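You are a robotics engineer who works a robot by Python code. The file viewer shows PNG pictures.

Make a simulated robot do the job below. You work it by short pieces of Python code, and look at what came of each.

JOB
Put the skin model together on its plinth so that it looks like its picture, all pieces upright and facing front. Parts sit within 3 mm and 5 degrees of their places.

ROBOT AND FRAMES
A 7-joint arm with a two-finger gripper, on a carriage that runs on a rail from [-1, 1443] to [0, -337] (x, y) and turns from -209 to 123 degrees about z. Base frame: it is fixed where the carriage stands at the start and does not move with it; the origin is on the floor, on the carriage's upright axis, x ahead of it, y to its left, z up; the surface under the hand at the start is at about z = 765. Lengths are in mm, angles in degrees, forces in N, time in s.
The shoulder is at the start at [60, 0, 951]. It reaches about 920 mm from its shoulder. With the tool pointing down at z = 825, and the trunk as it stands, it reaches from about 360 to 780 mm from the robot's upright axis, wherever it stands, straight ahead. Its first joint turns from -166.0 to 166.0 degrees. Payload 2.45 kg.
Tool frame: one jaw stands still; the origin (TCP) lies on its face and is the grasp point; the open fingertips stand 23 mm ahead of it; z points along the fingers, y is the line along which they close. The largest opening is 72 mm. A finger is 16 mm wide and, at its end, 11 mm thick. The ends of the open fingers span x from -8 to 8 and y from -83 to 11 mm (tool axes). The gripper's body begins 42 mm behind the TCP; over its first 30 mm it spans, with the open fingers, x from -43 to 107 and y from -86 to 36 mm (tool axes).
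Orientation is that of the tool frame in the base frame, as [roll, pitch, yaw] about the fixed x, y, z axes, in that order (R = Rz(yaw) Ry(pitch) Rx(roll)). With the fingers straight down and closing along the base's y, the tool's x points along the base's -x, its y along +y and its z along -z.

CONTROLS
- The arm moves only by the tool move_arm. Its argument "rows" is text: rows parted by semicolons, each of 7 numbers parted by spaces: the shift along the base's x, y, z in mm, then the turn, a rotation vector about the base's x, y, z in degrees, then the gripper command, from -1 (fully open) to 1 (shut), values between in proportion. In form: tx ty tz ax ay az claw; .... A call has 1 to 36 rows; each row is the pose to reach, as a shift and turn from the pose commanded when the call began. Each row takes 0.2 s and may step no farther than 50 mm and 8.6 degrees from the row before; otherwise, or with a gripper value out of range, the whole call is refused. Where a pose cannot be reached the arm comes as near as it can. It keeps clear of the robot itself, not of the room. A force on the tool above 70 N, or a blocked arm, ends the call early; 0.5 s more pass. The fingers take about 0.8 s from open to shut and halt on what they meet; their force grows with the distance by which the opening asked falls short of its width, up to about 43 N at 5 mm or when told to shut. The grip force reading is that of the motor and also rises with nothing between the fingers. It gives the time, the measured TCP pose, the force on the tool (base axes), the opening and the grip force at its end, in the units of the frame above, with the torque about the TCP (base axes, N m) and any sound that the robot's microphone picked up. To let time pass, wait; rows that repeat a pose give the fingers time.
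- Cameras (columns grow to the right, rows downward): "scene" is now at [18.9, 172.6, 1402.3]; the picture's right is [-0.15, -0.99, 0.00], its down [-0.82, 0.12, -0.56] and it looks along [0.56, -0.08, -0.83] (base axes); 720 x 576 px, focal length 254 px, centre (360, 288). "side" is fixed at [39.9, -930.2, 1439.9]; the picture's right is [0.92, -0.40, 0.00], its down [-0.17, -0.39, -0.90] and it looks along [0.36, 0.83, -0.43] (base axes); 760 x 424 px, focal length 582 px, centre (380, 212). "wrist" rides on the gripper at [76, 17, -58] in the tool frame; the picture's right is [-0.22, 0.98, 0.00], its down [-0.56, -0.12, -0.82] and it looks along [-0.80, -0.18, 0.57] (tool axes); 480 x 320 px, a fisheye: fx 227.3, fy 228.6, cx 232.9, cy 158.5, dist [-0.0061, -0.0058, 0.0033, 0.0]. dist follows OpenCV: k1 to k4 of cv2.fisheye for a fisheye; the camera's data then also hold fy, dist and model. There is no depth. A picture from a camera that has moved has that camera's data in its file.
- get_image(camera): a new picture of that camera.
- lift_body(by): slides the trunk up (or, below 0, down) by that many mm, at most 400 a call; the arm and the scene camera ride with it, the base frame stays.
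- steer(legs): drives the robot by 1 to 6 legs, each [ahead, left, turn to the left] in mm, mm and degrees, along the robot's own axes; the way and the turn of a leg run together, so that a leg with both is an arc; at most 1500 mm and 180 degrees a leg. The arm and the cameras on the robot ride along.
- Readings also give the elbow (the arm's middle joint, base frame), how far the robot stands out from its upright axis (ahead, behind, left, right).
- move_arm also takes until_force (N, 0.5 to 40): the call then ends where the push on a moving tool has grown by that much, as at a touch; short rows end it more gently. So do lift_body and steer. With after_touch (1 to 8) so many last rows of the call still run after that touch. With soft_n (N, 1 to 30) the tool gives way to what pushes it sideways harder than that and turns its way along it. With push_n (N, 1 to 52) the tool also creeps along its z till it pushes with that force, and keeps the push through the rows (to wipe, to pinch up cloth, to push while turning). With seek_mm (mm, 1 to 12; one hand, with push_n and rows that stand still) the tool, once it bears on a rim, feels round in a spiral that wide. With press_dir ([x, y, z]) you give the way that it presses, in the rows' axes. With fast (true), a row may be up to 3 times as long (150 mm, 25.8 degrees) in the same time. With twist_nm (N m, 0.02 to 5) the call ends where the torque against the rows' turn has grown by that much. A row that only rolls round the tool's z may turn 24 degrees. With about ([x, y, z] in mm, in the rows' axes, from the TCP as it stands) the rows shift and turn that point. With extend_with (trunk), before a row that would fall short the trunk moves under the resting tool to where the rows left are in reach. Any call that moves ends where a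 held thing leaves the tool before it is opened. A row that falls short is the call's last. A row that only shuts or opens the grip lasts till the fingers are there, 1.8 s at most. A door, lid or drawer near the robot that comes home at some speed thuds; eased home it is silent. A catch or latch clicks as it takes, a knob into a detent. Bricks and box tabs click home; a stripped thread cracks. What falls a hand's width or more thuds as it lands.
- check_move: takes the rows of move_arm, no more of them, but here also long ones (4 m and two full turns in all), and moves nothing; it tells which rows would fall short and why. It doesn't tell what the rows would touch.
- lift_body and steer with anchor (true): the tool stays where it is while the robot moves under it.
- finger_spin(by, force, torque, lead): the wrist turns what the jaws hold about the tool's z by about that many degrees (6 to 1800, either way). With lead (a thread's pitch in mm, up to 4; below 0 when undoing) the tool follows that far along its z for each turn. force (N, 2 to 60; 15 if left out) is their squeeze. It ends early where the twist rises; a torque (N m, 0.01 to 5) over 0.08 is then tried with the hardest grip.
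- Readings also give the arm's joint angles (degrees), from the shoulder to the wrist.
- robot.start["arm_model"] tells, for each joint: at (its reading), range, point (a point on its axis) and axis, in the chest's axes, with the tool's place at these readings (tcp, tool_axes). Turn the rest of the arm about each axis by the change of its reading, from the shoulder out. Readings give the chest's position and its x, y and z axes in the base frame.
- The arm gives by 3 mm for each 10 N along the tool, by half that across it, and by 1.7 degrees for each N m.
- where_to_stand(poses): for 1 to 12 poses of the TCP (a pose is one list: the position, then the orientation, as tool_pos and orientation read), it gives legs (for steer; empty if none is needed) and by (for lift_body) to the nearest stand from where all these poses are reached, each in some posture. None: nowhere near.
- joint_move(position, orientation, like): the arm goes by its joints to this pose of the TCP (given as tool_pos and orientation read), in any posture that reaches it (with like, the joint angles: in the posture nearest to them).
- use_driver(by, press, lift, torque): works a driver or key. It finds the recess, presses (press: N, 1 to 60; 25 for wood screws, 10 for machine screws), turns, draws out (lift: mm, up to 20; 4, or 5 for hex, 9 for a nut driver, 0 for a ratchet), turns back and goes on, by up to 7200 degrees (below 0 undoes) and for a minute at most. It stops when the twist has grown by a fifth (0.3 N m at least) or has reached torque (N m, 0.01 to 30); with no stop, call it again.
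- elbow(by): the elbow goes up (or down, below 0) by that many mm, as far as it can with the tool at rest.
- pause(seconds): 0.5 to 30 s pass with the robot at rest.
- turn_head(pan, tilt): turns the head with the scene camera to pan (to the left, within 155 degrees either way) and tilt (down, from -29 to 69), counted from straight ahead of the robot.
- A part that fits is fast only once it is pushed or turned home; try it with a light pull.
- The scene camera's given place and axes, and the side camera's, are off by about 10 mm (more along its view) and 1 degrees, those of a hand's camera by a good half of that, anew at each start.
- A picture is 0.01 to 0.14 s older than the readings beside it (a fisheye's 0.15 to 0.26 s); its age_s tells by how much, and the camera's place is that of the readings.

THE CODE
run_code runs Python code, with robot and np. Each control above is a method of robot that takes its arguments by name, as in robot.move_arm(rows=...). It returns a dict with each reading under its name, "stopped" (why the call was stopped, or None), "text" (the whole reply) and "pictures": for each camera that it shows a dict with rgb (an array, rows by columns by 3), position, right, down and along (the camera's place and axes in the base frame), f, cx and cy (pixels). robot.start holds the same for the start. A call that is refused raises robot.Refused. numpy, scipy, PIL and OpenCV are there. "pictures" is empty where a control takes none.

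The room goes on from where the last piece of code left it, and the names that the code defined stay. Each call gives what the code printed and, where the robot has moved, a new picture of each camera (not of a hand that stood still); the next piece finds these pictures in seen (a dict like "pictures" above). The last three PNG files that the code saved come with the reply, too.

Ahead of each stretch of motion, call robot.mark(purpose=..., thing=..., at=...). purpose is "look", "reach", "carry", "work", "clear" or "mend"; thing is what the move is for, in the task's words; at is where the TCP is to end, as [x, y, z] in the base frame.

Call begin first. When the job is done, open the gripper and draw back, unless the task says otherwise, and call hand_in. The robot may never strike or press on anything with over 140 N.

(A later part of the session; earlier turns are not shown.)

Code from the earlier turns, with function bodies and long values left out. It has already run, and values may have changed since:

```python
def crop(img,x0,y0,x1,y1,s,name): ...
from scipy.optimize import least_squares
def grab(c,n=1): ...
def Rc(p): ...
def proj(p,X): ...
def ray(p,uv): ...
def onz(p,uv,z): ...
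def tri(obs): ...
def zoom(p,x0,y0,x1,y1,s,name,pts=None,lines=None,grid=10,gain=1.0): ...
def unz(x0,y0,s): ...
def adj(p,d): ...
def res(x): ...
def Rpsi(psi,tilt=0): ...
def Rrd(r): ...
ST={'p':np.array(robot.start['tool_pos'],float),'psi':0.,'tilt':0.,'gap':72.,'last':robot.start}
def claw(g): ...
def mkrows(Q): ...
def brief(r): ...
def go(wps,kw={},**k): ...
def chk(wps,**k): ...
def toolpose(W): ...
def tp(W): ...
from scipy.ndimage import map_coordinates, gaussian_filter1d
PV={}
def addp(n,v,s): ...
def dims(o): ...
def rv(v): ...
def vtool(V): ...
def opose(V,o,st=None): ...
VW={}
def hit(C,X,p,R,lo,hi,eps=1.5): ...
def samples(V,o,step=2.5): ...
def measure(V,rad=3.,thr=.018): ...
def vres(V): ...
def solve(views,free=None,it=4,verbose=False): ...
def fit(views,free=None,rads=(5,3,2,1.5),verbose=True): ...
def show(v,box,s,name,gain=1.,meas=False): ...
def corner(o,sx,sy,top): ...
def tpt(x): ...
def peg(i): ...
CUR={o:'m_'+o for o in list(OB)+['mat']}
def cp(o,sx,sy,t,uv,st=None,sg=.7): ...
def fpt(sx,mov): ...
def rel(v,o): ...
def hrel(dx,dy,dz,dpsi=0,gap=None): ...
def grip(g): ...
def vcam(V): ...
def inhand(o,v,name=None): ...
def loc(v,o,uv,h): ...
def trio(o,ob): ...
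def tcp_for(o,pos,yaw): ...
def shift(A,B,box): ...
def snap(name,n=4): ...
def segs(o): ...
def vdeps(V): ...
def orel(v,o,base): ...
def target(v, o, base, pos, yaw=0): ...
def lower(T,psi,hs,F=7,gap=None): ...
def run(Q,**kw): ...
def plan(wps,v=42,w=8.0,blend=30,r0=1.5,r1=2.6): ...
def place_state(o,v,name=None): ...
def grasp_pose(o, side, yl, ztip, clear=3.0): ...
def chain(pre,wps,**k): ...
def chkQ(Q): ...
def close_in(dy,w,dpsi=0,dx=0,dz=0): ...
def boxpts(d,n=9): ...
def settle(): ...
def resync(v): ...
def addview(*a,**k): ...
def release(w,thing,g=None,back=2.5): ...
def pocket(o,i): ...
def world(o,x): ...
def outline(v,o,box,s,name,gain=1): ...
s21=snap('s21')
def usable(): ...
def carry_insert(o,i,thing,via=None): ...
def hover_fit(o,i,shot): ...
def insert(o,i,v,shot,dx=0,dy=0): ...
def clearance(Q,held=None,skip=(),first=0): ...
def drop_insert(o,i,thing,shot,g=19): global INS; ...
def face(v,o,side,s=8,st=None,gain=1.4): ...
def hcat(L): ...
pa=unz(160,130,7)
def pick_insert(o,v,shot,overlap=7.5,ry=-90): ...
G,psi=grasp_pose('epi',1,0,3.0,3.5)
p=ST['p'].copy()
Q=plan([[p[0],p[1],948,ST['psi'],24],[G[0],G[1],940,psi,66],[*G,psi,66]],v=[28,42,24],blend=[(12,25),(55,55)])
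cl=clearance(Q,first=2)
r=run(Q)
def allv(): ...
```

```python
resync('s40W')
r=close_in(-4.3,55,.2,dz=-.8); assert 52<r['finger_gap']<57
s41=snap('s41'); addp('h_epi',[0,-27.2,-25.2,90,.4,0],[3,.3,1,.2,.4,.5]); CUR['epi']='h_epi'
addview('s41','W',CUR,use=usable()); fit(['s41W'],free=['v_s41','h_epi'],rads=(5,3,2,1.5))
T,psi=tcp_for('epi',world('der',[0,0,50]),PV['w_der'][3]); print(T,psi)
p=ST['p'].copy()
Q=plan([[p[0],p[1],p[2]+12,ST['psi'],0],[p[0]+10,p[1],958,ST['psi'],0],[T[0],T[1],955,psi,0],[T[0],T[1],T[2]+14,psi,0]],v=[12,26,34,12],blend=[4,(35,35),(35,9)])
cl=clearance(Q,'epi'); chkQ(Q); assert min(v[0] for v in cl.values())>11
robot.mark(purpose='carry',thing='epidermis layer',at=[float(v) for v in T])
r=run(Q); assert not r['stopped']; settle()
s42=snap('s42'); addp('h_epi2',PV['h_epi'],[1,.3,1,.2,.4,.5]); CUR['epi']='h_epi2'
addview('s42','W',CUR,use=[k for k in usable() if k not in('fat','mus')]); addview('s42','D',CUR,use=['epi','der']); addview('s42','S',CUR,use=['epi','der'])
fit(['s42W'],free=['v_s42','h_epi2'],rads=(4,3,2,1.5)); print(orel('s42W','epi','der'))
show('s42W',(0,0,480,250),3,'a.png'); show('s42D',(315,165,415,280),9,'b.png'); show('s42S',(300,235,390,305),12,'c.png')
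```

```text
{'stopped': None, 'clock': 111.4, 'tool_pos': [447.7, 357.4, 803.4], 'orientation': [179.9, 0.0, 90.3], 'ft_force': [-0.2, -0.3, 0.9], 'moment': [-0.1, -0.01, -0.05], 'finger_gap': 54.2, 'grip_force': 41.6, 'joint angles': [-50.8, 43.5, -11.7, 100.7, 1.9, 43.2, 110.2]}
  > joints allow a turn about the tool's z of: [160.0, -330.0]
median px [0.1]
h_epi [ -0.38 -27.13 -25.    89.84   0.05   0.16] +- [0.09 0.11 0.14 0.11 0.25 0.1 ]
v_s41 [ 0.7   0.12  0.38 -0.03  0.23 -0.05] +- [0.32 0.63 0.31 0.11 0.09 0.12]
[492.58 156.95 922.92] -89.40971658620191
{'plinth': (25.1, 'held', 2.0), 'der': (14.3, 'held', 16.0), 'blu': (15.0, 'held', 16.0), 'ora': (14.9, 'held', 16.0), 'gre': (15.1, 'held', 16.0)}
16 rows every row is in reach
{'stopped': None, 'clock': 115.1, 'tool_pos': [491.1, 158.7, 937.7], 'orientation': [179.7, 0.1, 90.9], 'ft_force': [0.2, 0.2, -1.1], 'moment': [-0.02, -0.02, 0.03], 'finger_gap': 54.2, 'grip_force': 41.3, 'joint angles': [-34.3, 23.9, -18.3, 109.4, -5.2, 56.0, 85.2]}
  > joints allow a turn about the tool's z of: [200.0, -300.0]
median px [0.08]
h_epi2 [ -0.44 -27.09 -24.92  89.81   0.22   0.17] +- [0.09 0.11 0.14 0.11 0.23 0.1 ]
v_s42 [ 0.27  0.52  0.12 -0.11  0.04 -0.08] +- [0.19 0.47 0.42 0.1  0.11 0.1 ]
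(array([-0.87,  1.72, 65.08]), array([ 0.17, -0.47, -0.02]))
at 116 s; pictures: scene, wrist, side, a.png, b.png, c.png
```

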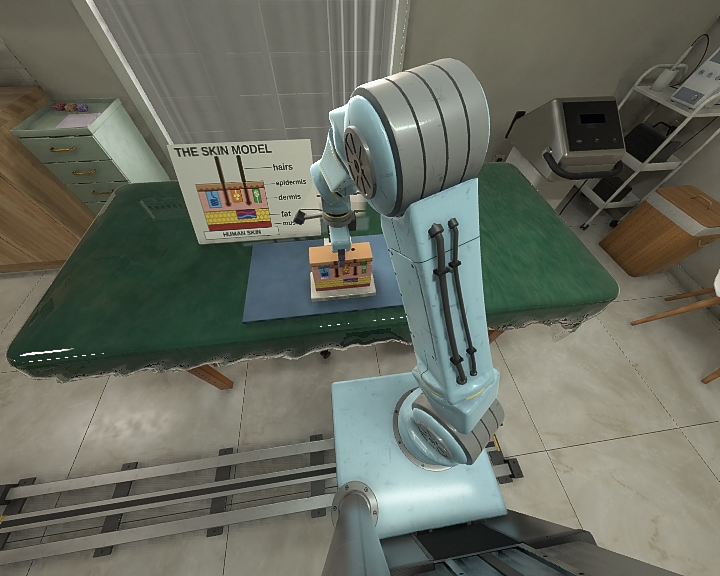

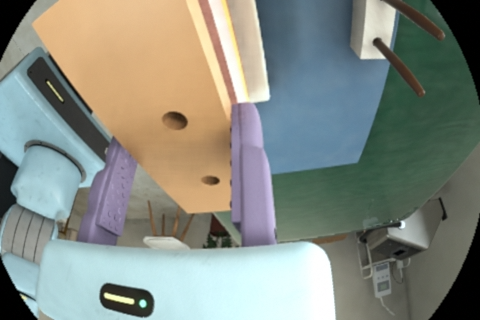

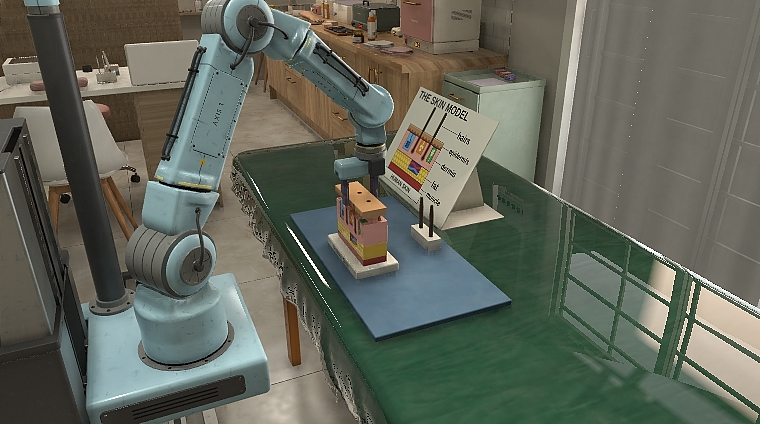

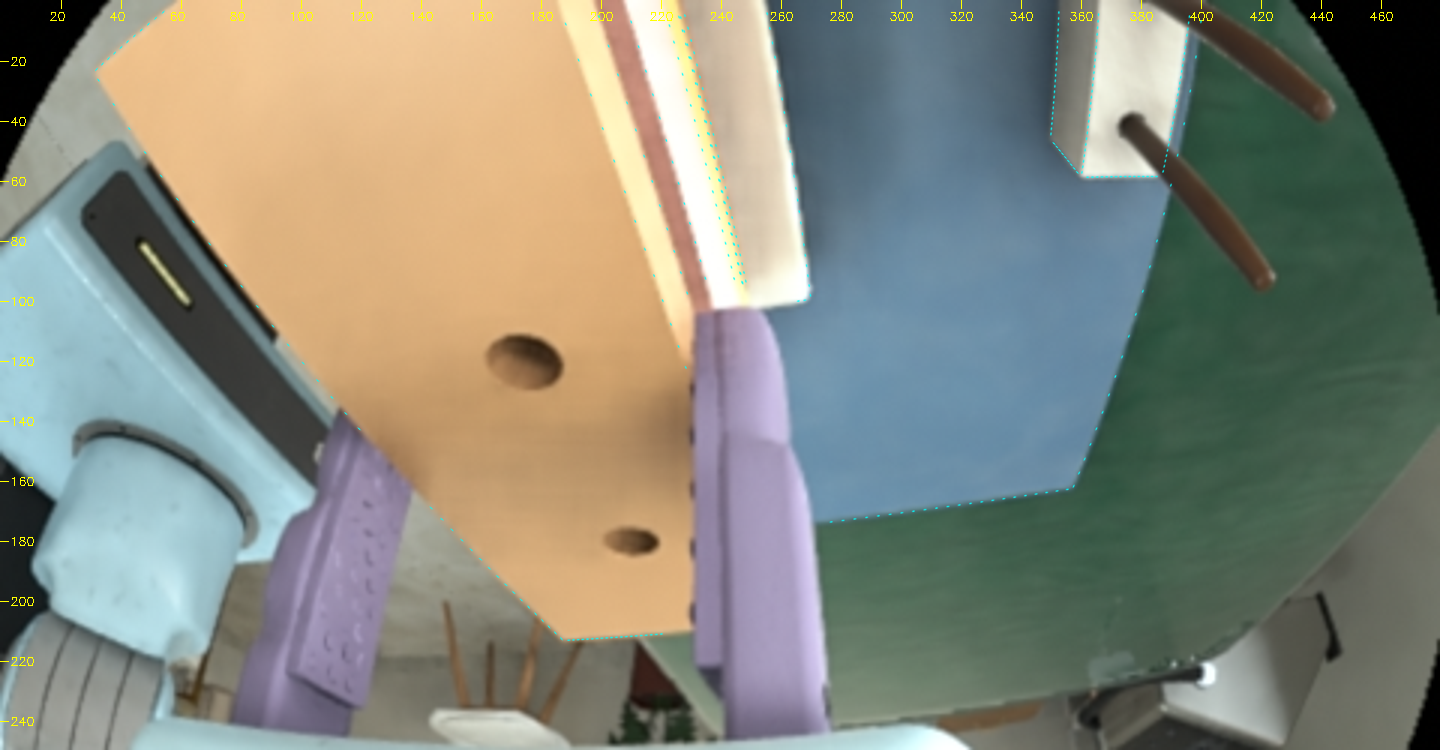

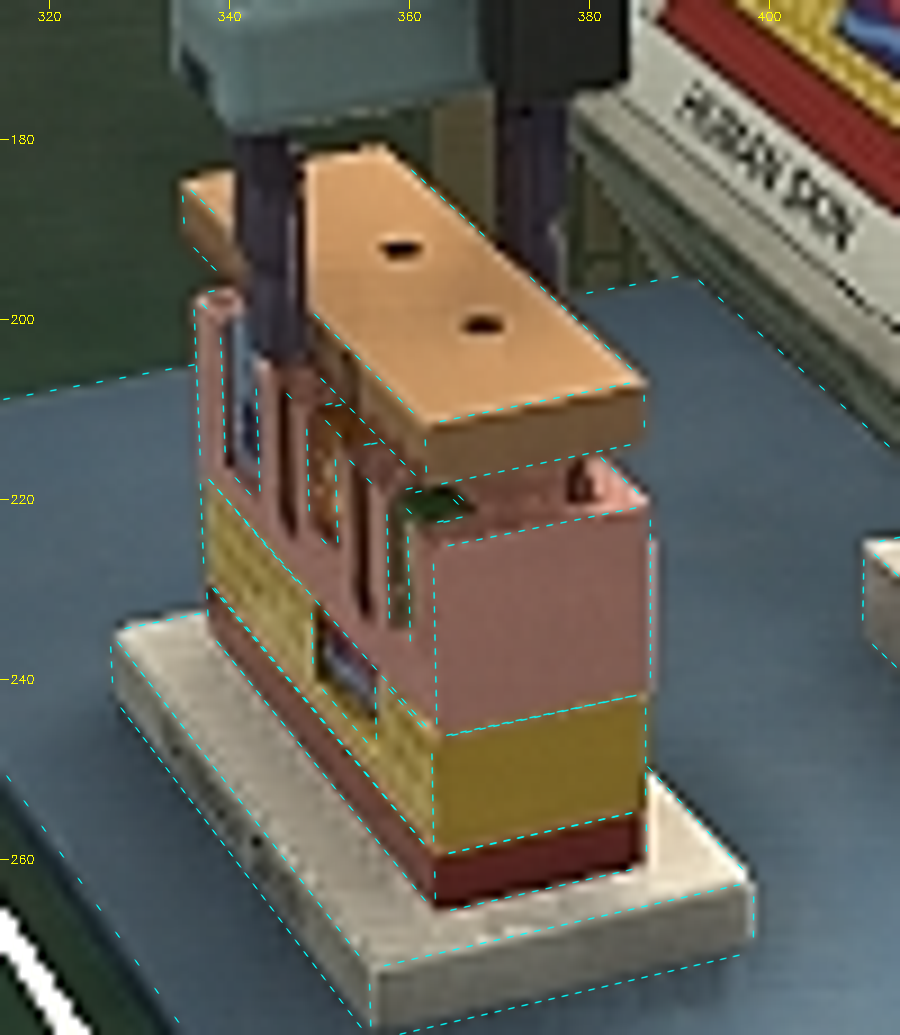

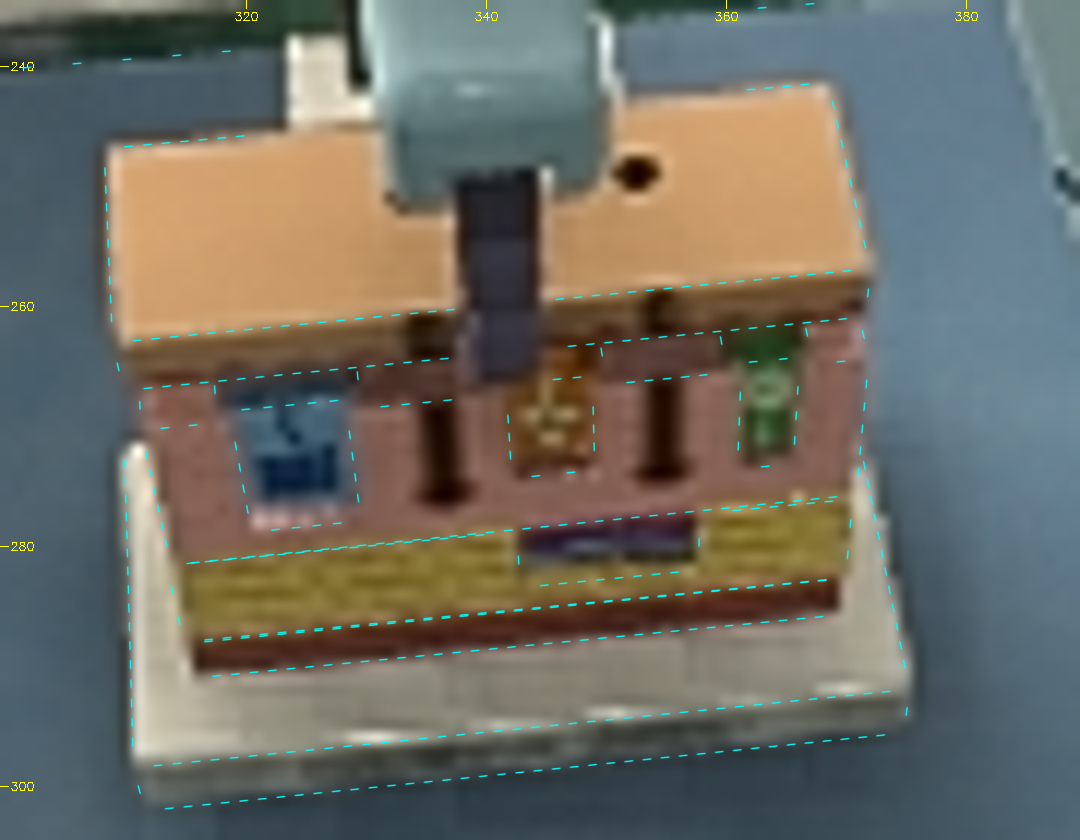

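```python
fit(allv(),rads=(2,1.5),verbose=['w_der','h_epi2','v_s42'])
print(orel('s42W','epi','der'))
T,psi=target('s42W','epi','der',[0,0,50],-.05); print(T,psi,ST['p'])
assert np.linalg.norm((T-ST['p'])[:2])<3
r=lower(T,psi,[13,11,8.5,6,3.5,1.5,0,-1.5,-3,-4.5],F=8)
s43=snap('s43'); addview('s43','W',CUR,use=[k for k in usable() if k not in('fat','mus','der')]); addview('s43','D',CUR,use=['epi']); addview('s43','S',CUR,use=['epi']); PV['v_s43'][:]=PV['v_s42']
fit(['s43W','s43D','s43S'],free=['v_s43'],rads=(2.5,2,1.5)); print(orel('s43W','epi','der'))
show('s43W',(0,0,480,250),3,'a.png'); zoom(s43['D'],315,165,415,280,9,'b.png'); zoom(s43['S'],300,235,390,305,12,'c.png')
```

```text
median px [0.13 0.14 0.1  0.11 0.14 0.15 0.11 0.11 0.17 0.18 0.11 0.18 0.19 0.19 0.16 0.16 0.14 0.16 0.15 0.24 0.13 0.11 0.11 0.14 0.15 0.18 0.14 0.16 0.13 0.09 0.12
 0.14 0.16 0.13 0.15 0.14 0.12 0.08 0.13 0.13 0.1  0.15 0.15 0.16 0.17 0.12 0.13 0.21 0.18 0.1  0.1  0.19 0.21 0.1  0.15 0.2  0.13 0.13 0.14 0.14 0.08 0.15
 0.22 0.17 0.13 0.13 0.11 0.1  0.09 0.15 0.15]
w_der [465.41 157.02 847.89   0.45  -0.     0.  ] +- [0.17 0.18 0.3  0.06 0.04 0.06]
h_epi2 [ -0.43 -27.09 -24.94  89.81   0.22   0.18] +- [0.18 0.13 0.29 0.11 0.22 0.1 ]
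v_s42 [ 0.19  0.15 -0.05 -0.07  0.01 -0.04] +- [0.24 0.4  0.29 0.1  0.07 0.09]
(array([-0.9 ,  1.36, 64.9 ]), array([ 0.2 , -0.49,  0.03]))
[493.49 155.48 922.02] -89.65625270024643 [492.58 156.95 936.92]
{'stopped': "stopped in row 10: the force on the tool changed by as much as was asked; the commanded pose now lies on the row's line, as far along as the tool got", 'clock': 118.1, 'tool_pos': [492.0, 155.9, 923.3], 'orientation': [179.9, 0.1, 90.4], 'ft_force': [0.5, 0.8, 0.0], 'moment': [0.0, 0.02, -0.04], 'finger_gap': 54.2, 'grip_force': 41.0, 'joint angles': [-33.8, 25.3, -18.1, 110.3, -3.7, 53.5, 85.5]}
  > joints allow a turn about the tool's z of: [200.0, -300.0]
  > stopped in row 10: the force on the tool changed by as much as was asked; the commanded pose now lies on the row's line, as far along as the tool got
median px [0.1  0.08 0.1 ]
v_s43 [ 0.25  0.48 -0.54 -0.07 -0.1  -0.02] +- [0.2  0.3  0.23 0.09 0.06 0.1 ]
(array([ 0.23, -0.72, 49.96]), array([-0.29, -0.43, -0.01]))
at 118 s; pictures: scene, wrist, side, a.png, b.png, c.png
```

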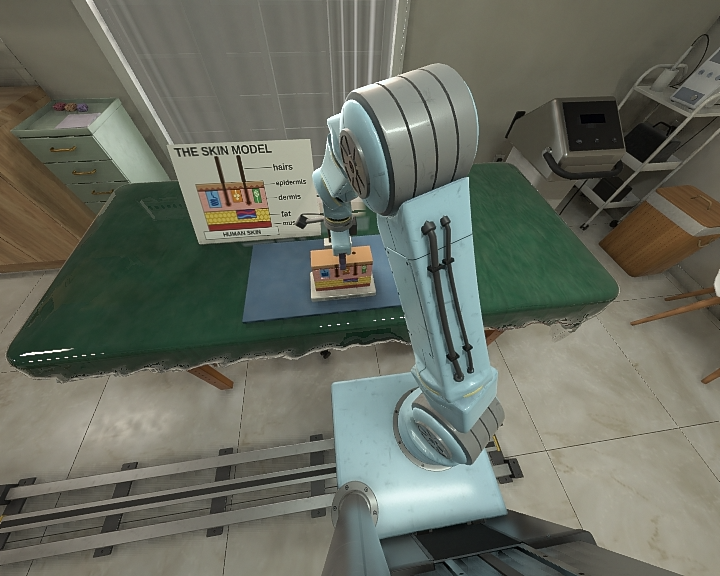

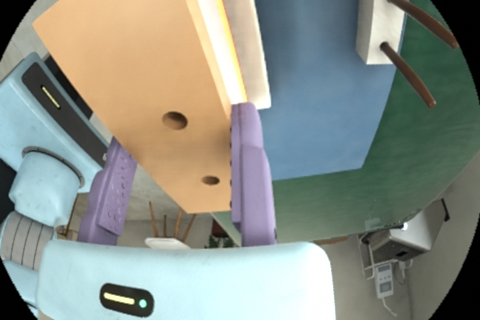

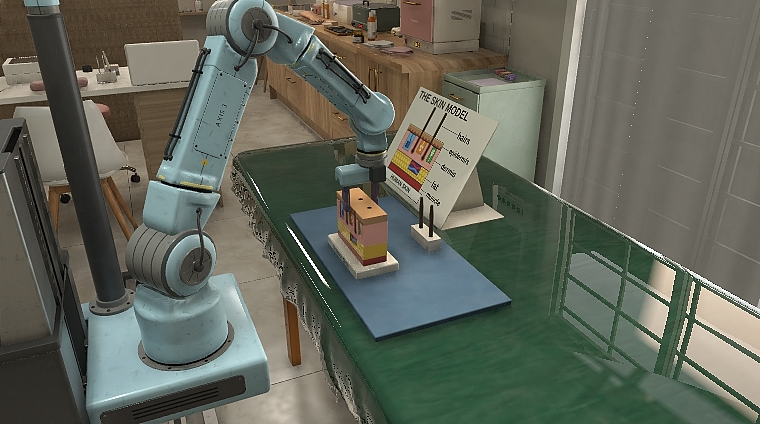

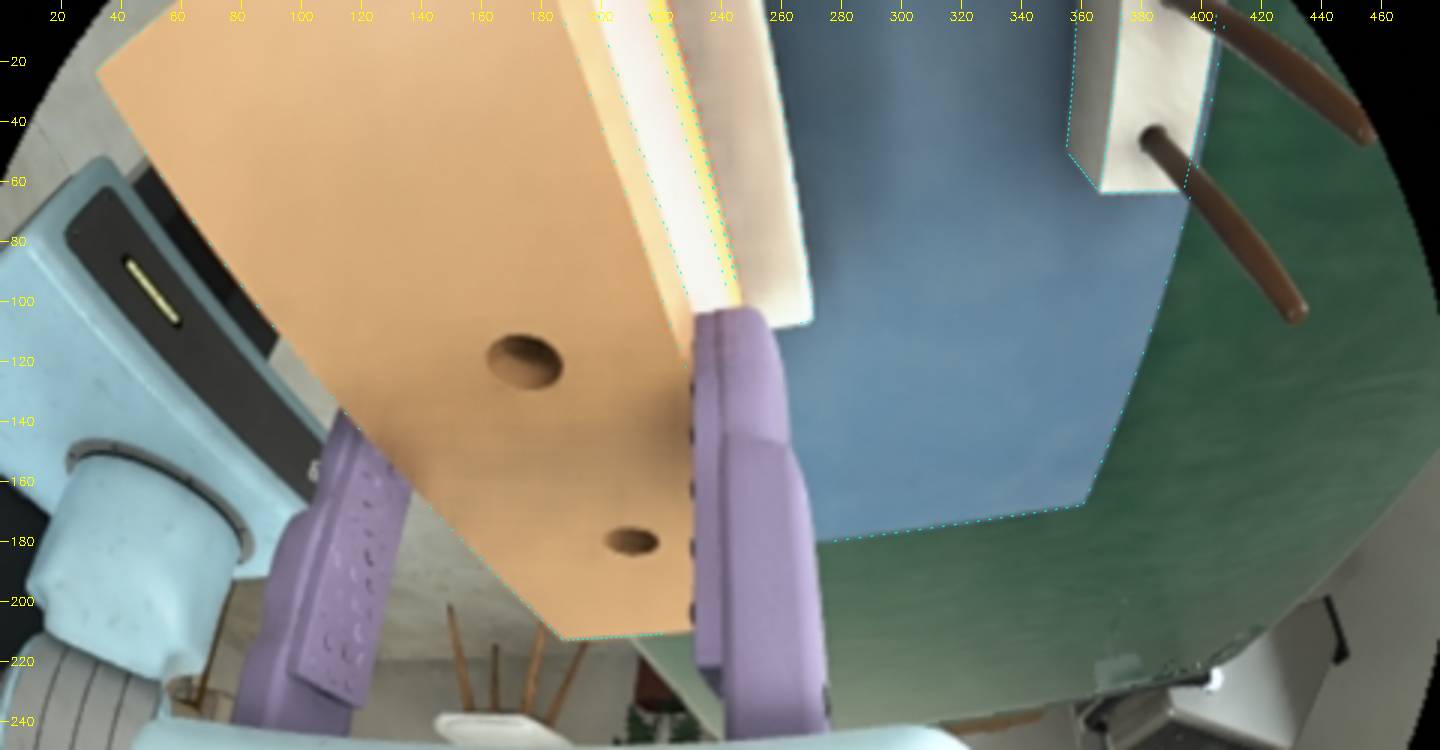

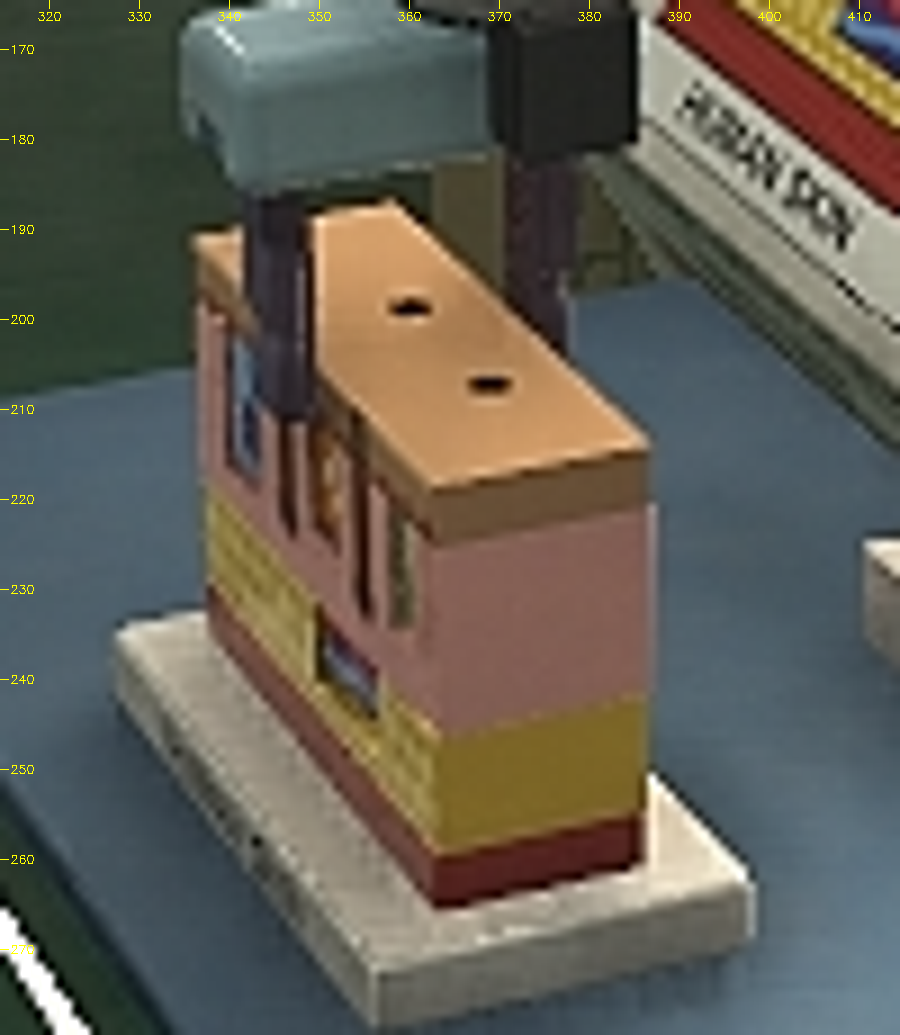

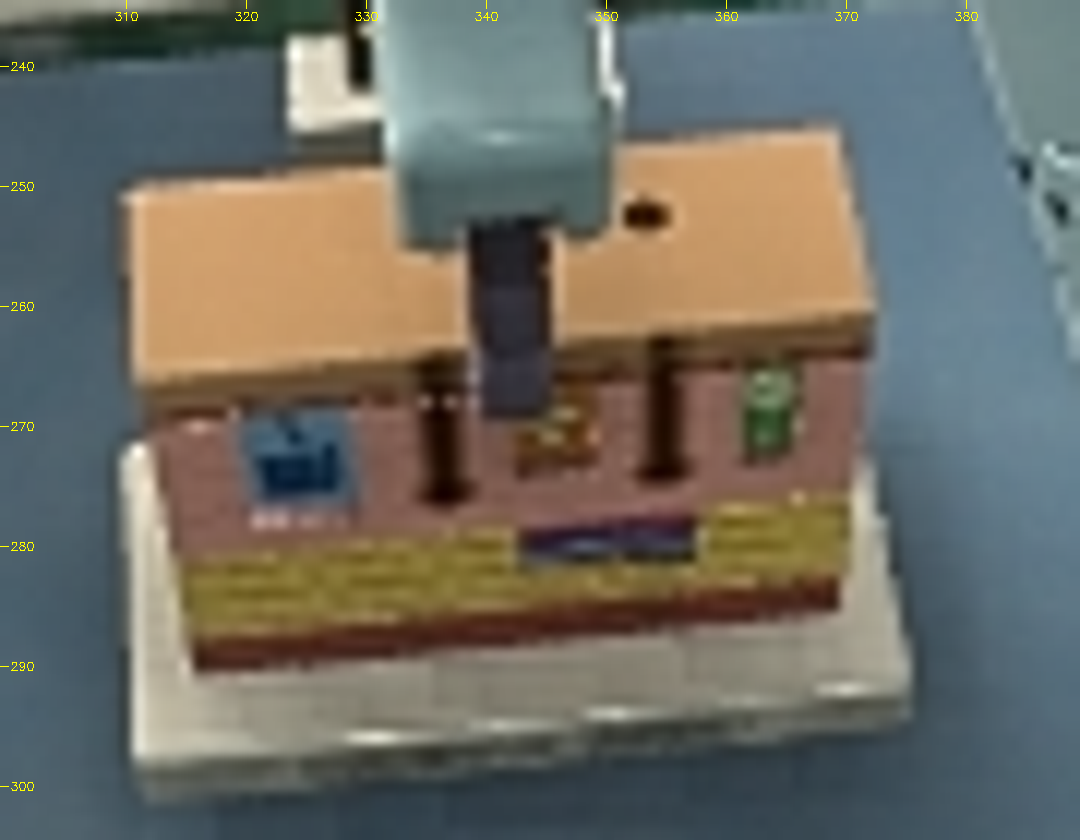

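```python
def edge_search(img,uv,nr,rad):
    s=np.arange(-rad-1.5,rad+1.51,.25); tg=np.c_[nr[:,1],-nr[:,0]]; pr=0
    for off in(-.5,0,.5):
        q=uv[:,None]+nr[:,None]*s[None,:,None]+tg[:,None]*off
        pr=pr+np.stack([map_coordinates(img[...,ch],[q[...,1],q[...,0]],order=1,mode='nearest') for ch in range(3)],-1)/3
    g=np.linalg.norm(gaussian_filter1d(pr,2.2,axis=1,order=1,mode='nearest'),axis=2)*4
    lm=np.zeros_like(g,bool); lm[:,1:-1]=(g[:,1:-1]>=g[:,2:])&(g[:,1:-1]>g[:,:-2]); lm&=abs(s)[None]<=rad
    sc=g*lm*np.exp(-.5*(s/rad)**2)[None]; j=np.clip(sc.argmax(1),1,len(s)-2); r=np.arange(len(j))
    A,B,C=g[r,j-1],g[r,j],g[r,j+1]; so=s[j]+.125*(A-C)/(A-2*B+C-1e-12)
    return uv+nr*so[:,None],(sc.max(1)>0)&(B>.012)
def fit_hole(v,o,c0,r0=4.7,H=None):
    V=VW[v]; cam=vcam(V); p,R=opose(V,o); H=dims(o)[2]+.1 if H is None else H; c_=np.array([*c0,r0],float); an=np.linspace(0,2*np.pi,48,endpoint=False)
    for rad in(3,2,1.5):
        f=lambda a_:proj(cam,np.c_[c_[0]+c_[2]*np.cos(a_),c_[1]+c_[2]*np.sin(a_),np.full(len(a_),H)]@R.T+p)
        uv=f(an); t=f(an+.01)-uv; t/=np.linalg.norm(t,axis=1)[:,None]
        m,ok=edge_search(V['lin'],uv,np.c_[-t[:,1],t[:,0]],rad); L=np.array([loc(v,o,q,H) for q in m[ok]])
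        c_=least_squares(lambda c:np.hypot(L[:,0]-c[0],L[:,1]-c[1])-c[2],c_,loss='soft_l1',f_scale=.15).x
    return c_
for v,o in(('s40W','epi'),('s42W','epi'),('s23W','der'),('s37W','der')): print(v,o,fit_hole(v,o,[6,15.5]),fit_hole(v,o,[6,-34]))
print(fit_hole('s27W','der',[6,-34]))
def sil(cam,B,A,r,zs):
    P=B+A*zs[:,None]; v=cam['position']-P; v-=np.outer(v@A,A); D=np.linalg.norm(v,axis=1)[:,None]; u=v/D; w=np.cross(A,u); k=r/D
    return [P+r*(u*k+sg*w*np.sqrt(1-k*k)) for sg in(-1,1)]
def hair_edges(v,B,A,r,zs,rad):
    V=VW[v]; cam=vcam(V); out=[]; tp_,tR=vtool(V); g=V['gap']
    for k,X in enumerate(sil(cam,B,A,r,zs)):
        uv=proj(cam,X); t=proj(cam,X+.1*A)-uv; t/=np.linalg.norm(t,axis=1)[:,None]; nr=np.c_[-t[:,1],t[:,0]]
        m,ok=edge_search(V['lin'],uv,nr,rad); h,w=V['lin'].shape[:2]
        ok&=(uv[:,0]>3)&(uv[:,0]<w-4)&(uv[:,1]>3)&(uv[:,1]<h-4)
        if V['c']=='W': ok&=(np.hypot(uv[:,0]-236,uv[:,1]-158)<243)&(uv[:,1]<236)
        for lo,hi in [([-10,-1.5,-60],[10,16,25]),([-10,-g-16,-60],[10,-g+1.5,25])]: ok&=~hit(cam['position'],X,tp_,tR,np.array(lo,float),np.array(hi,float),eps=0)
        out.append((v,k,zs[ok],m[ok],nr[ok]))
    return out
def ax(x): A=np.array([np.radians(x[2]),np.radians(x[3]),1]); return A/np.linalg.norm(A)
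def fit_hair(views,x0,z0,zs,rads=(2.5,1.5,1.5),sig=(3,3,2,2,1)):
    x=np.array(x0,float); cams={v:vcam(VW[v]) for v in views}
    for rad in rads:
        E=[e for v in views for e in hair_edges(v,np.array([x[0],x[1],z0]),ax(x),x[4],zs,rad) if len(e[2])]
        f=lambda y:np.r_[np.concatenate([((proj(cams[v],sil(cams[v],np.array([y[0],y[1],z0]),ax(y),y[4],z)[k])-m)*n).sum(1)/.5 for v,k,z,m,n in E]),(y-x0)/np.array(sig)]
        s=least_squares(f,x,loss='soft_l1',f_scale=1.); x=s.x
    print(x,'+-',np.sqrt(np.diag(np.linalg.inv(s.jac.T@s.jac))),np.median(abs(s.fun))*.5); return x
hv=['s6W','s14W','s18W','s21W','s22W','s27W','s32W','s37W','s42W','s43W']
hR=fit_hair(hv,[630.7,133.3,0,0,4.1],806,np.arange(6,58,2.)); hL=fit_hair(hv,[630.7,183,0,0,4.1],806,np.arange(6,58,2.))
for z in(58,64,70,75): fit_hair(['s21W','s22W','s42W'],hR,806,np.arange(z-2,z+2.1,1.),sig=(.02,.02,.02,.02,2),rads=(8,5,2))
zoom(s43['W'],350,0,470,120,8,'a.png'); zoom(s21['W'],280,0,480,320,3.3,'b.png',gain=1.4)
```

```text
s40W epi [ 6.13 16.16  5.42] [  6.11 -33.67   5.3 ]
s42W epi [ 6.26 16.28  5.4 ] [  6.3  -33.36   5.31]
s23W der [ 5.91 15.82  5.36] [  5.87 -33.92   5.42]
s37W der [ 6.01 16.15  5.26] [  6.06 -33.7    5.14]
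[  5.91 -33.99   5.39]
[630.06 133.08   0.19  -0.19   4.59] +- [0.07 0.06 0.12 0.11 0.02] 0.31031538143385157
[630.11 182.99   0.13   0.14   4.52] +- [0.1  0.1  0.21 0.16 0.03] 0.277706256360836
[630.02 133.11   0.15  -0.15   4.72] +- [0.06 0.05 0.06 0.05 0.03] 0.7476963998876828
[630.06 133.09   0.19  -0.17   4.48] +- [0.02 0.02 0.02 0.02 0.03] 0.7097767495241003
[630.06 133.09   0.19  -0.18   4.3 ] +- [0.02 0.02 0.02 0.02 0.13] 1.0660061077085414
[630.07 133.09   0.2   -0.18   3.93] +- [0.02 0.02 0.02 0.02 0.32] 0.6760634502245345
at 118 s; pictures: a.png, b.png
```

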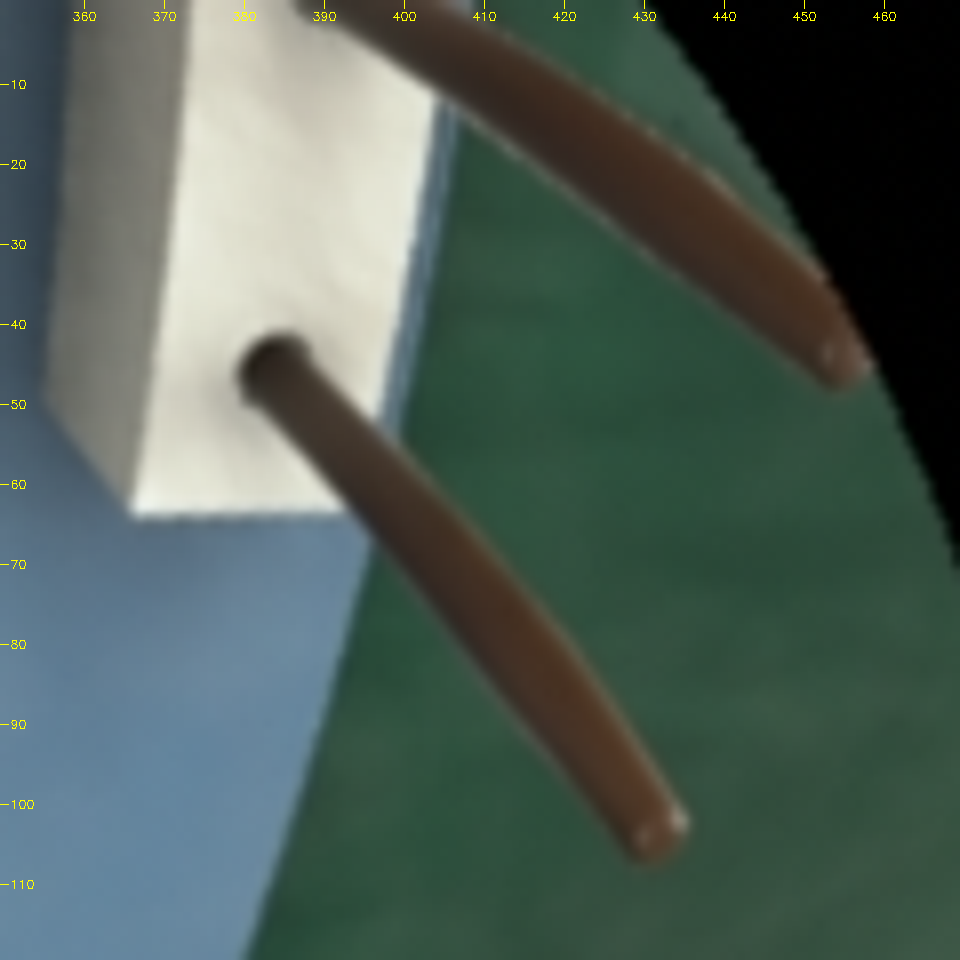

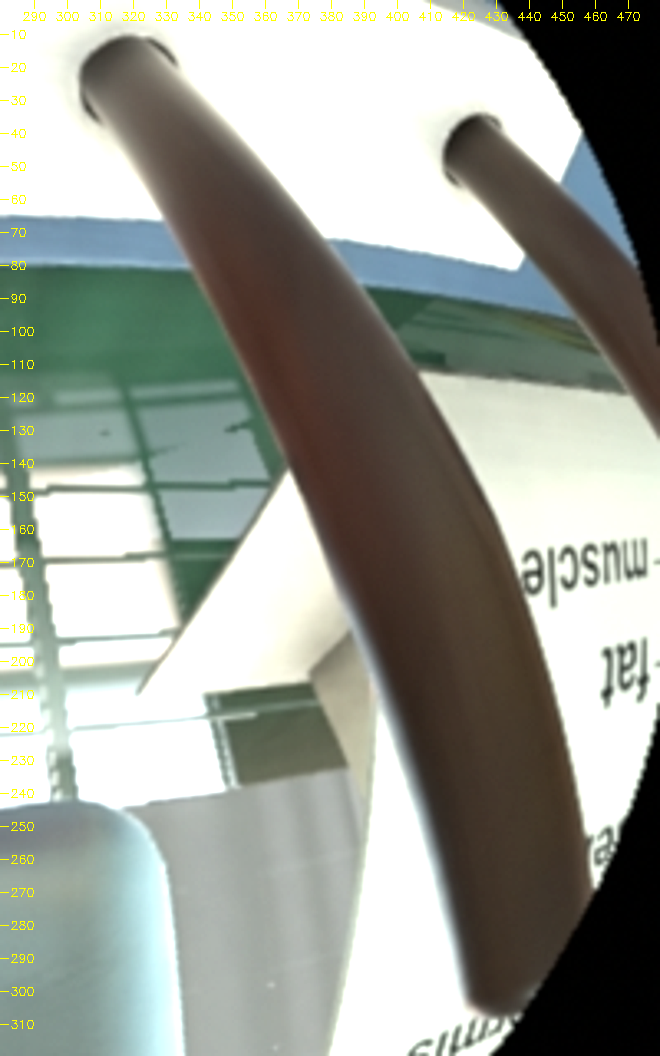

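```python
print('easel top',*tri([(vcam(VW['s0S']),pa(1051,62)),(vcam(VW['s0D']),np.array([497.5,119.5]))]))
resync('s43W'); place_state('epi','s43W')
release(55,'epidermis layer')
G=np.array([hL[0]+4.5+4.5,hL[1],866.]); psi=-90.
p=ST['p'].copy()
Q=plan([[p[0],p[1],954,ST['psi'],66],[G[0],G[1],950,psi,22],[*G,psi,22]],v=[24,38,22],blend=[(9,25),(35,32)])
cl=clearance(Q,first=2.5); chkQ(Q); assert cl['epi'][0]>7
robot.mark(purpose='reach',thing='first hair',at=[float(v) for v in G])
r=run(Q); assert not r['stopped']; settle()
s44=snap('s44'); addview('s44','W',CUR,use=usable()); addview('s44','D',CUR,use=['epi','der','fat']); addview('s44','S',CUR,use=['epi'])
fit(['s44W'],free=['v_s44'],rads=(5,3,2,1.5),verbose=False)
fit(allv(),rads=(2,1.5),verbose=['zm','w_der','w_epi','v_s44','m_stand'])
hL=fit_hair(hv+['s44W'],hL,806,np.arange(6,56,2.)); print(vtool(VW['s44W'])[0],ST['p'])
show('s44W',(0,0,480,250),3,'a.png'); zoom(s44['S'],300,215,390,305,11,'c.png')
```

```text
easel top [ 846.5   212.31 1034.9 ] [array([-0.2, -1.2]), array([-0.5,  1.2])]
{'stopped': None, 'clock': 119.4, 'tool_pos': [496.0, 155.7, 922.9], 'orientation': [-180.0, 0.1, 90.4], 'ft_force': [0.8, -0.7, 0.2], 'moment': [-0.02, 0.0, -0.02], 'finger_gap': 65.8, 'grip_force': 0.2, 'joint angles': [-33.6, 25.5, -18.1, 109.7, -3.8, 54.1, 85.2]}
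  > joints allow a turn about the tool's z of: [200.0, -300.0]
{'epi': (15.5, 'mov', 2.5), 'der': (31.6, 'mov', 2.5), 'ora': (32.1, 'mov', 2.5), 'blu': (38.4, 'mov', 2.75), 'hL': (3.8, 'fix', 7.5), 'hR': (22.0, 'body', 11.0), 'stand': (37.6, 'fix', 11.0)}
11 rows every row is in reach
{'stopped': None, 'clock': 121.9, 'tool_pos': [638.5, 184.3, 867.0], 'orientation': [179.8, 0.3, 90.4], 'ft_force': [-0.2, -0.3, -0.2], 'moment': [-0.01, -0.01, -0.01], 'finger_gap': 22.5, 'grip_force': 0.1, 'joint angles': [-26.9, 47.2, -16.2, 79.1, -3.7, 65.1, 79.6]}
  > joints allow a turn about the tool's z of: [180.0, -290.0]
median px [0.14 0.14 0.09 0.11 0.14 0.14 0.11 0.1  0.17 0.18 0.11 0.19 0.19 0.19 0.16 0.16 0.14 0.16 0.15 0.24 0.13 0.11 0.12 0.14 0.15 0.18 0.14 0.16 0.13 0.1  0.12
 0.15 0.17 0.12 0.16 0.15 0.11 0.08 0.13 0.12 0.1  0.15 0.15 0.14 0.17 0.13 0.13 0.2  0.18 0.1  0.1  0.18 0.2  0.1  0.15 0.19 0.13 0.14 0.14 0.13 0.09 0.15
 0.2  0.16 0.13 0.13 0.1  0.11 0.08 0.14 0.14 0.08 0.1  0.1  0.18 0.14 0.13]
zm [777.98] +- [0.29]
m_stand [630.17 158.25   0.1 ] +- [0.21 0.2  0.07]
w_der [465.4  157.07 847.93   0.44   0.    -0.  ] +- [0.17 0.17 0.29 0.06 0.04 0.06]
w_epi [465.18 156.12 897.94   0.15   0.01  -0.02] +- [0.31 0.54 0.33 0.29 0.09 0.1 ]
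v_s44 [-0.28 -1.28 -0.63  0.04  0.23 -0.1 ] +- [0.27 0.31 0.31 0.07 0.11 0.07]
[630.   183.05  -0.16   0.06   4.6 ] +- [0.08 0.1  0.17 0.18 0.03] 0.27842740880344075
[638.28 182.19 866.54] [639.11 182.99 866.  ]
at 122 s; pictures: scene, wrist, side, a.png, c.png
```

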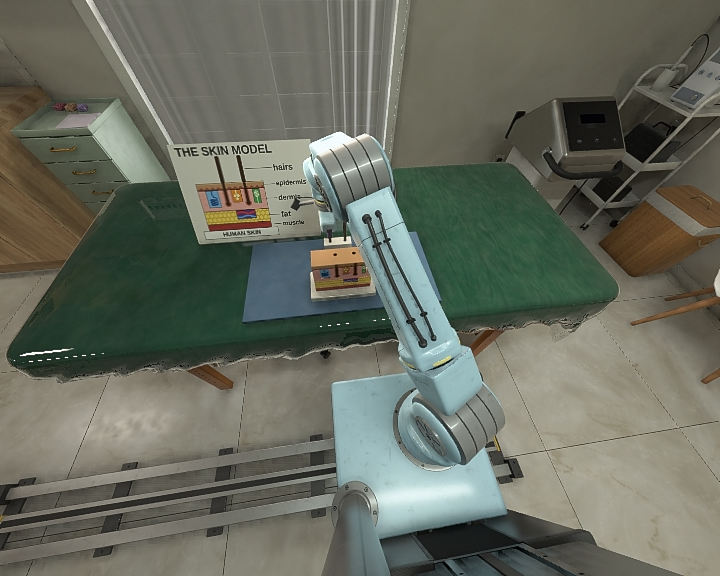

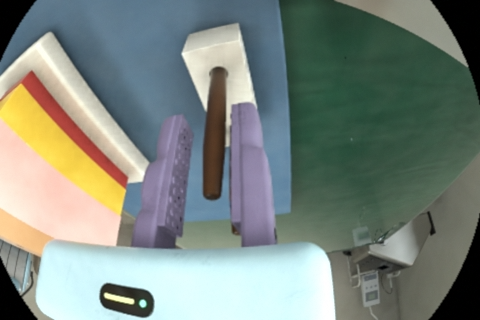

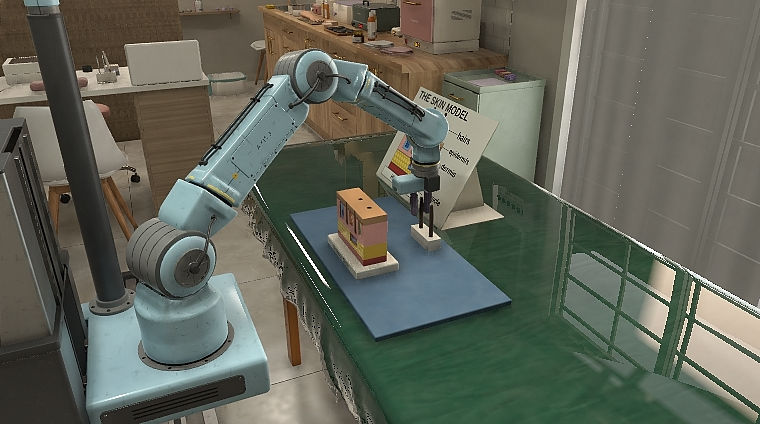

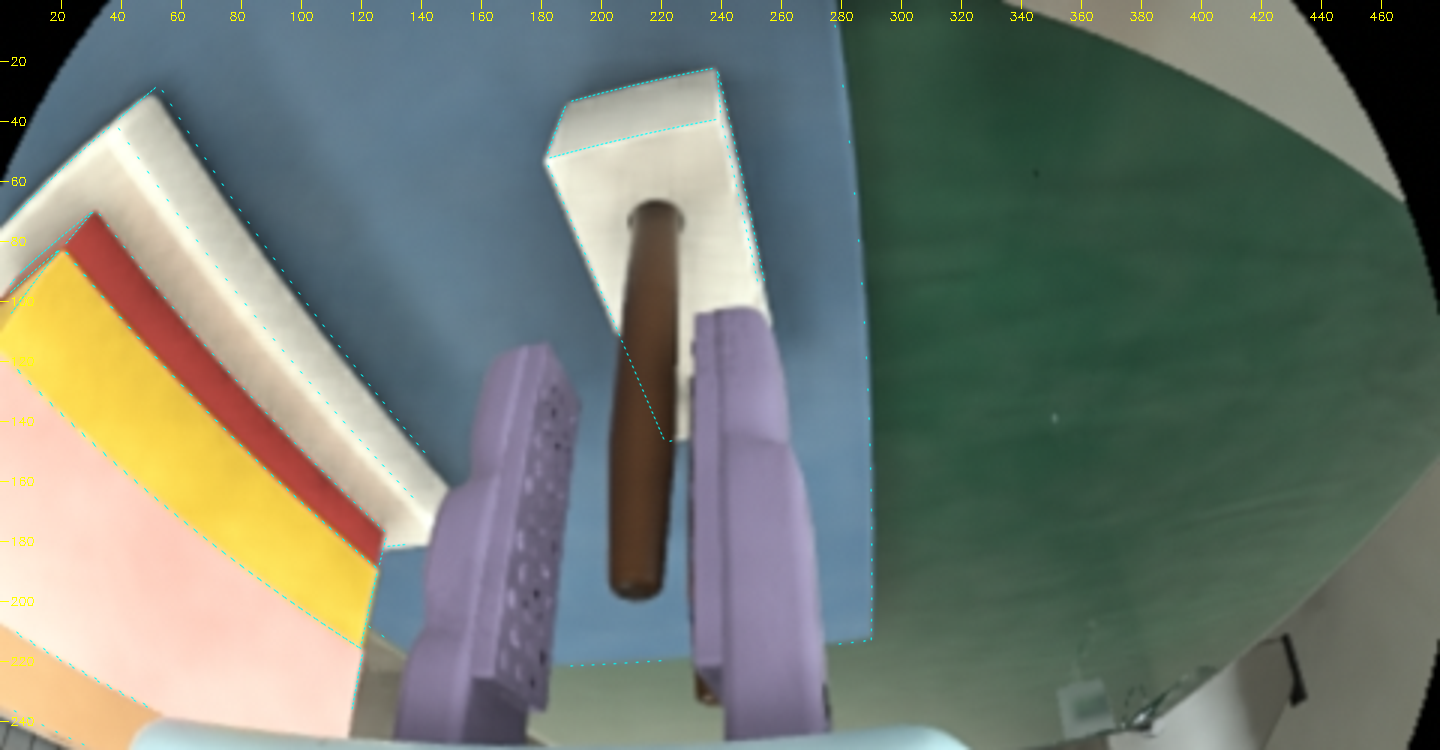

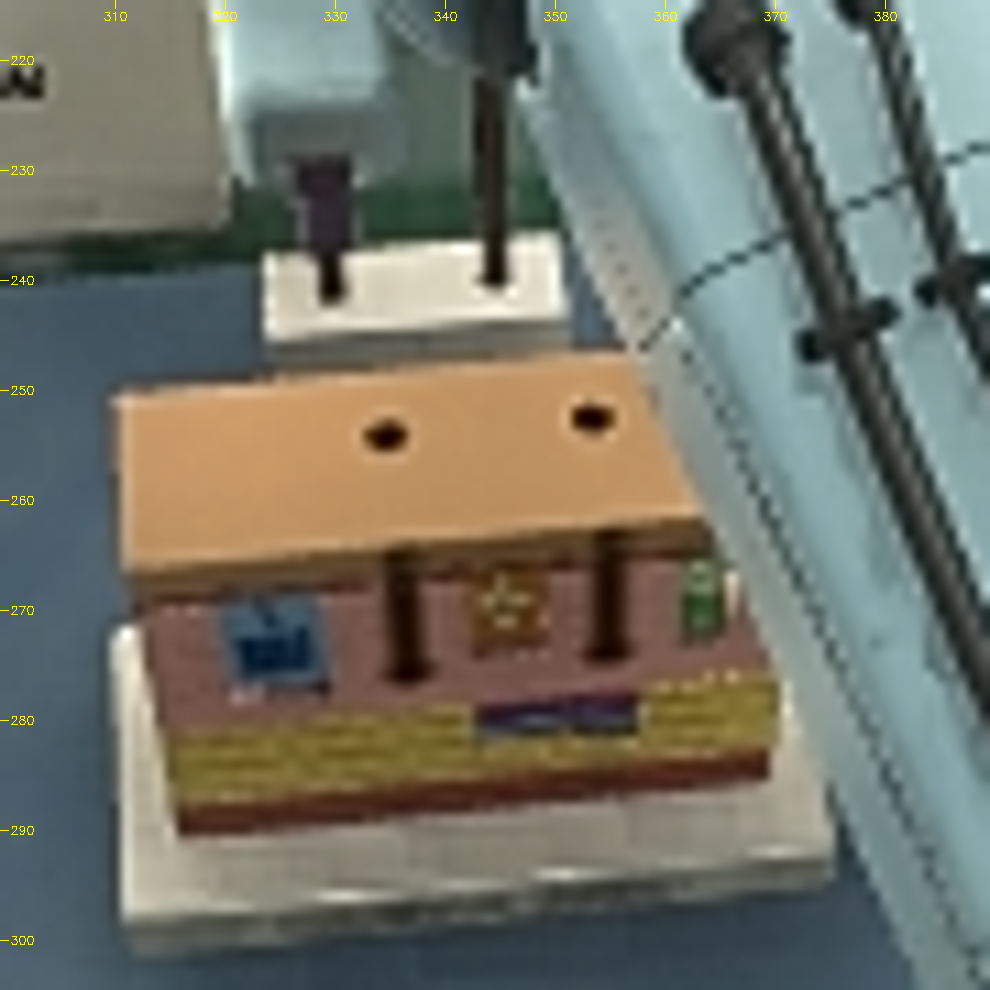

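```python
def hair_rel(v,h,z=855):
    p,R=vtool(VW[v]); R=R@np.diag([-1.,1,-1]); A=ax(h); X=np.array([h[0],h[1],806])+A*(z-806); return R.T@(X-p),R.T@A
def pick_hair(v,h,shot):
    resync(v); t,A=hair_rel(v,h); print(t,A)
    r=close_in(t[1]+4.3,9,0,dx=t[0]); assert 5<r['finger_gap']<11
    snap(shot); addview(shot,'W',CUR,use=usable()); PV['v_'+shot][:]=PV['v_'+VW[v]['shot']]; fit([shot+'W'],free=['v_'+shot],rads=(4,3,2,1.5))
    t,A=hair_rel(shot+'W',h); print('in hand',t,np.degrees(A[:2]),'tcp z',vtool(VW[shot+'W'])[0][2]); return t,A,vtool(VW[shot+'W'])[0][2]
def carry_hair(hole,t,L,thing,hov=6):
    psi=-90.; X=world('epi',[*hole,16]); T=X-rv([0,0,psi])@np.array([t[0],-4.2,-L]); p=ST['p'].copy(); print(T)
    Q=plan([[p[0],p[1],p[2]+32,ST['psi'],0],[p[0],p[1],T[2]+26,ST['psi'],0],[T[0],T[1],T[2]+26,psi,0],[T[0],T[1],T[2]+hov,psi,0]],v=[12,30,34,12],blend=[6,(55,55),(30,10)])
    chkQ(Q); robot.mark(purpose='carry',thing=thing,at=[float(T[0]),float(T[1]),float(T[2]-46)])
    r=run(Q); assert not r['stopped']; settle()
t1,A1,z1=pick_hair('s44W',hL,'s45')
carry_hair([6.1,-33.8],t1,z1-779,'first hair',hov=4)
s46=snap('s46'); addview('s46','W',CUR,use=[k for k in usable() if k not in('fat','mus')]); addview('s46','D',CUR,use=['epi','stand']); addview('s46','S',CUR,use=['epi'])
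fit(['s46W'],free=['v_s46'],rads=(5,3,2,1.5),verbose=False)
fit(allv(),rads=(2,1.5),verbose=['zm','w_der','w_epi','v_s46','m_stand']); print(orel('s46W','epi','der'))
show('s46W',(0,0,480,250),3,'a.png'); zoom(s46['W'],180,20,280,130,8,'b.png'); zoom(s46['D'],345,160,405,225,14,'c.png')
```

```text
[ -1.    -8.42 -11.54] [ 0. -0.  1.]
{'stopped': None, 'clock': 123.4, 'tool_pos': [634.4, 184.4, 865.1], 'orientation': [179.9, 0.3, 90.4], 'ft_force': [-1.9, -0.3, 1.1], 'moment': [0.02, 0.07, -0.01], 'finger_gap': 7.9, 'grip_force': 41.8, 'joint angles': [-27.2, 46.9, -16.3, 80.0, -3.5, 64.6, 79.9]}
  > joints allow a turn about the tool's z of: [180.0, -290.0]
median px [0.19]
v_s45 [-0.33 -0.52  0.2   0.04  0.17 -0.07] +- [0.12 0.15 0.23 0.06 0.1  0.05]
in hand [  0.74  -4.2  -10.5 ] [ 0.2  -0.18] tcp z 865.4944578334407
[ 475.56  123.08 1000.43]
16 rows every row is in reach
{'stopped': None, 'clock': 127.0, 'tool_pos': [476.5, 124.4, 1003.4], 'orientation': [179.8, 0.1, 90.0], 'ft_force': [0.1, 1.1, 0.3], 'moment': [-0.01, 0.01, 0.0], 'finger_gap': 7.9, 'grip_force': 42.7, 'joint angles': [-33.8, 16.0, -20.8, 108.5, -11.4, 66.2, 82.0]}
  > joints allow a turn about the tool's z of: [210.0, -270.0]
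median px [0.14 0.15 0.1  0.11 0.14 0.14 0.11 0.1  0.19 0.18 0.1  0.19 0.19 0.2  0.17 0.16 0.13 0.16 0.16 0.23 0.14 0.12 0.12 0.14 0.14 0.19 0.14 0.18 0.13 0.09 0.12
 0.15 0.17 0.13 0.16 0.15 0.12 0.08 0.13 0.11 0.1  0.15 0.15 0.14 0.17 0.13 0.13 0.2  0.18 0.1  0.1  0.17 0.19 0.1  0.16 0.19 0.12 0.13 0.15 0.13 0.08 0.16
 0.21 0.16 0.13 0.13 0.11 0.11 0.08 0.13 0.13 0.08 0.1  0.11 0.15 0.14 0.14 0.16 0.12 0.09 0.09]
zm [777.97] +- [0.29]
m_stand [630.15 158.24   0.13] +- [0.2  0.19 0.07]
w_der [465.42 157.07 847.94   0.44   0.01  -0.  ] +- [0.16 0.17 0.29 0.06 0.04 0.06]
w_epi [465.25 156.15 897.89   0.24   0.01  -0.02] +- [0.22 0.38 0.31 0.15 0.08 0.1 ]
v_s46 [-0.64  1.13  0.06 -0.06 -0.09 -0.1 ] +- [0.32 0.57 0.42 0.12 0.1  0.13]
(array([-0.17, -0.91, 49.95]), array([-0.21, -0.02, -0.  ]))
at 128 s; pictures: scene, wrist, side, a.png, b.png, c.png
```

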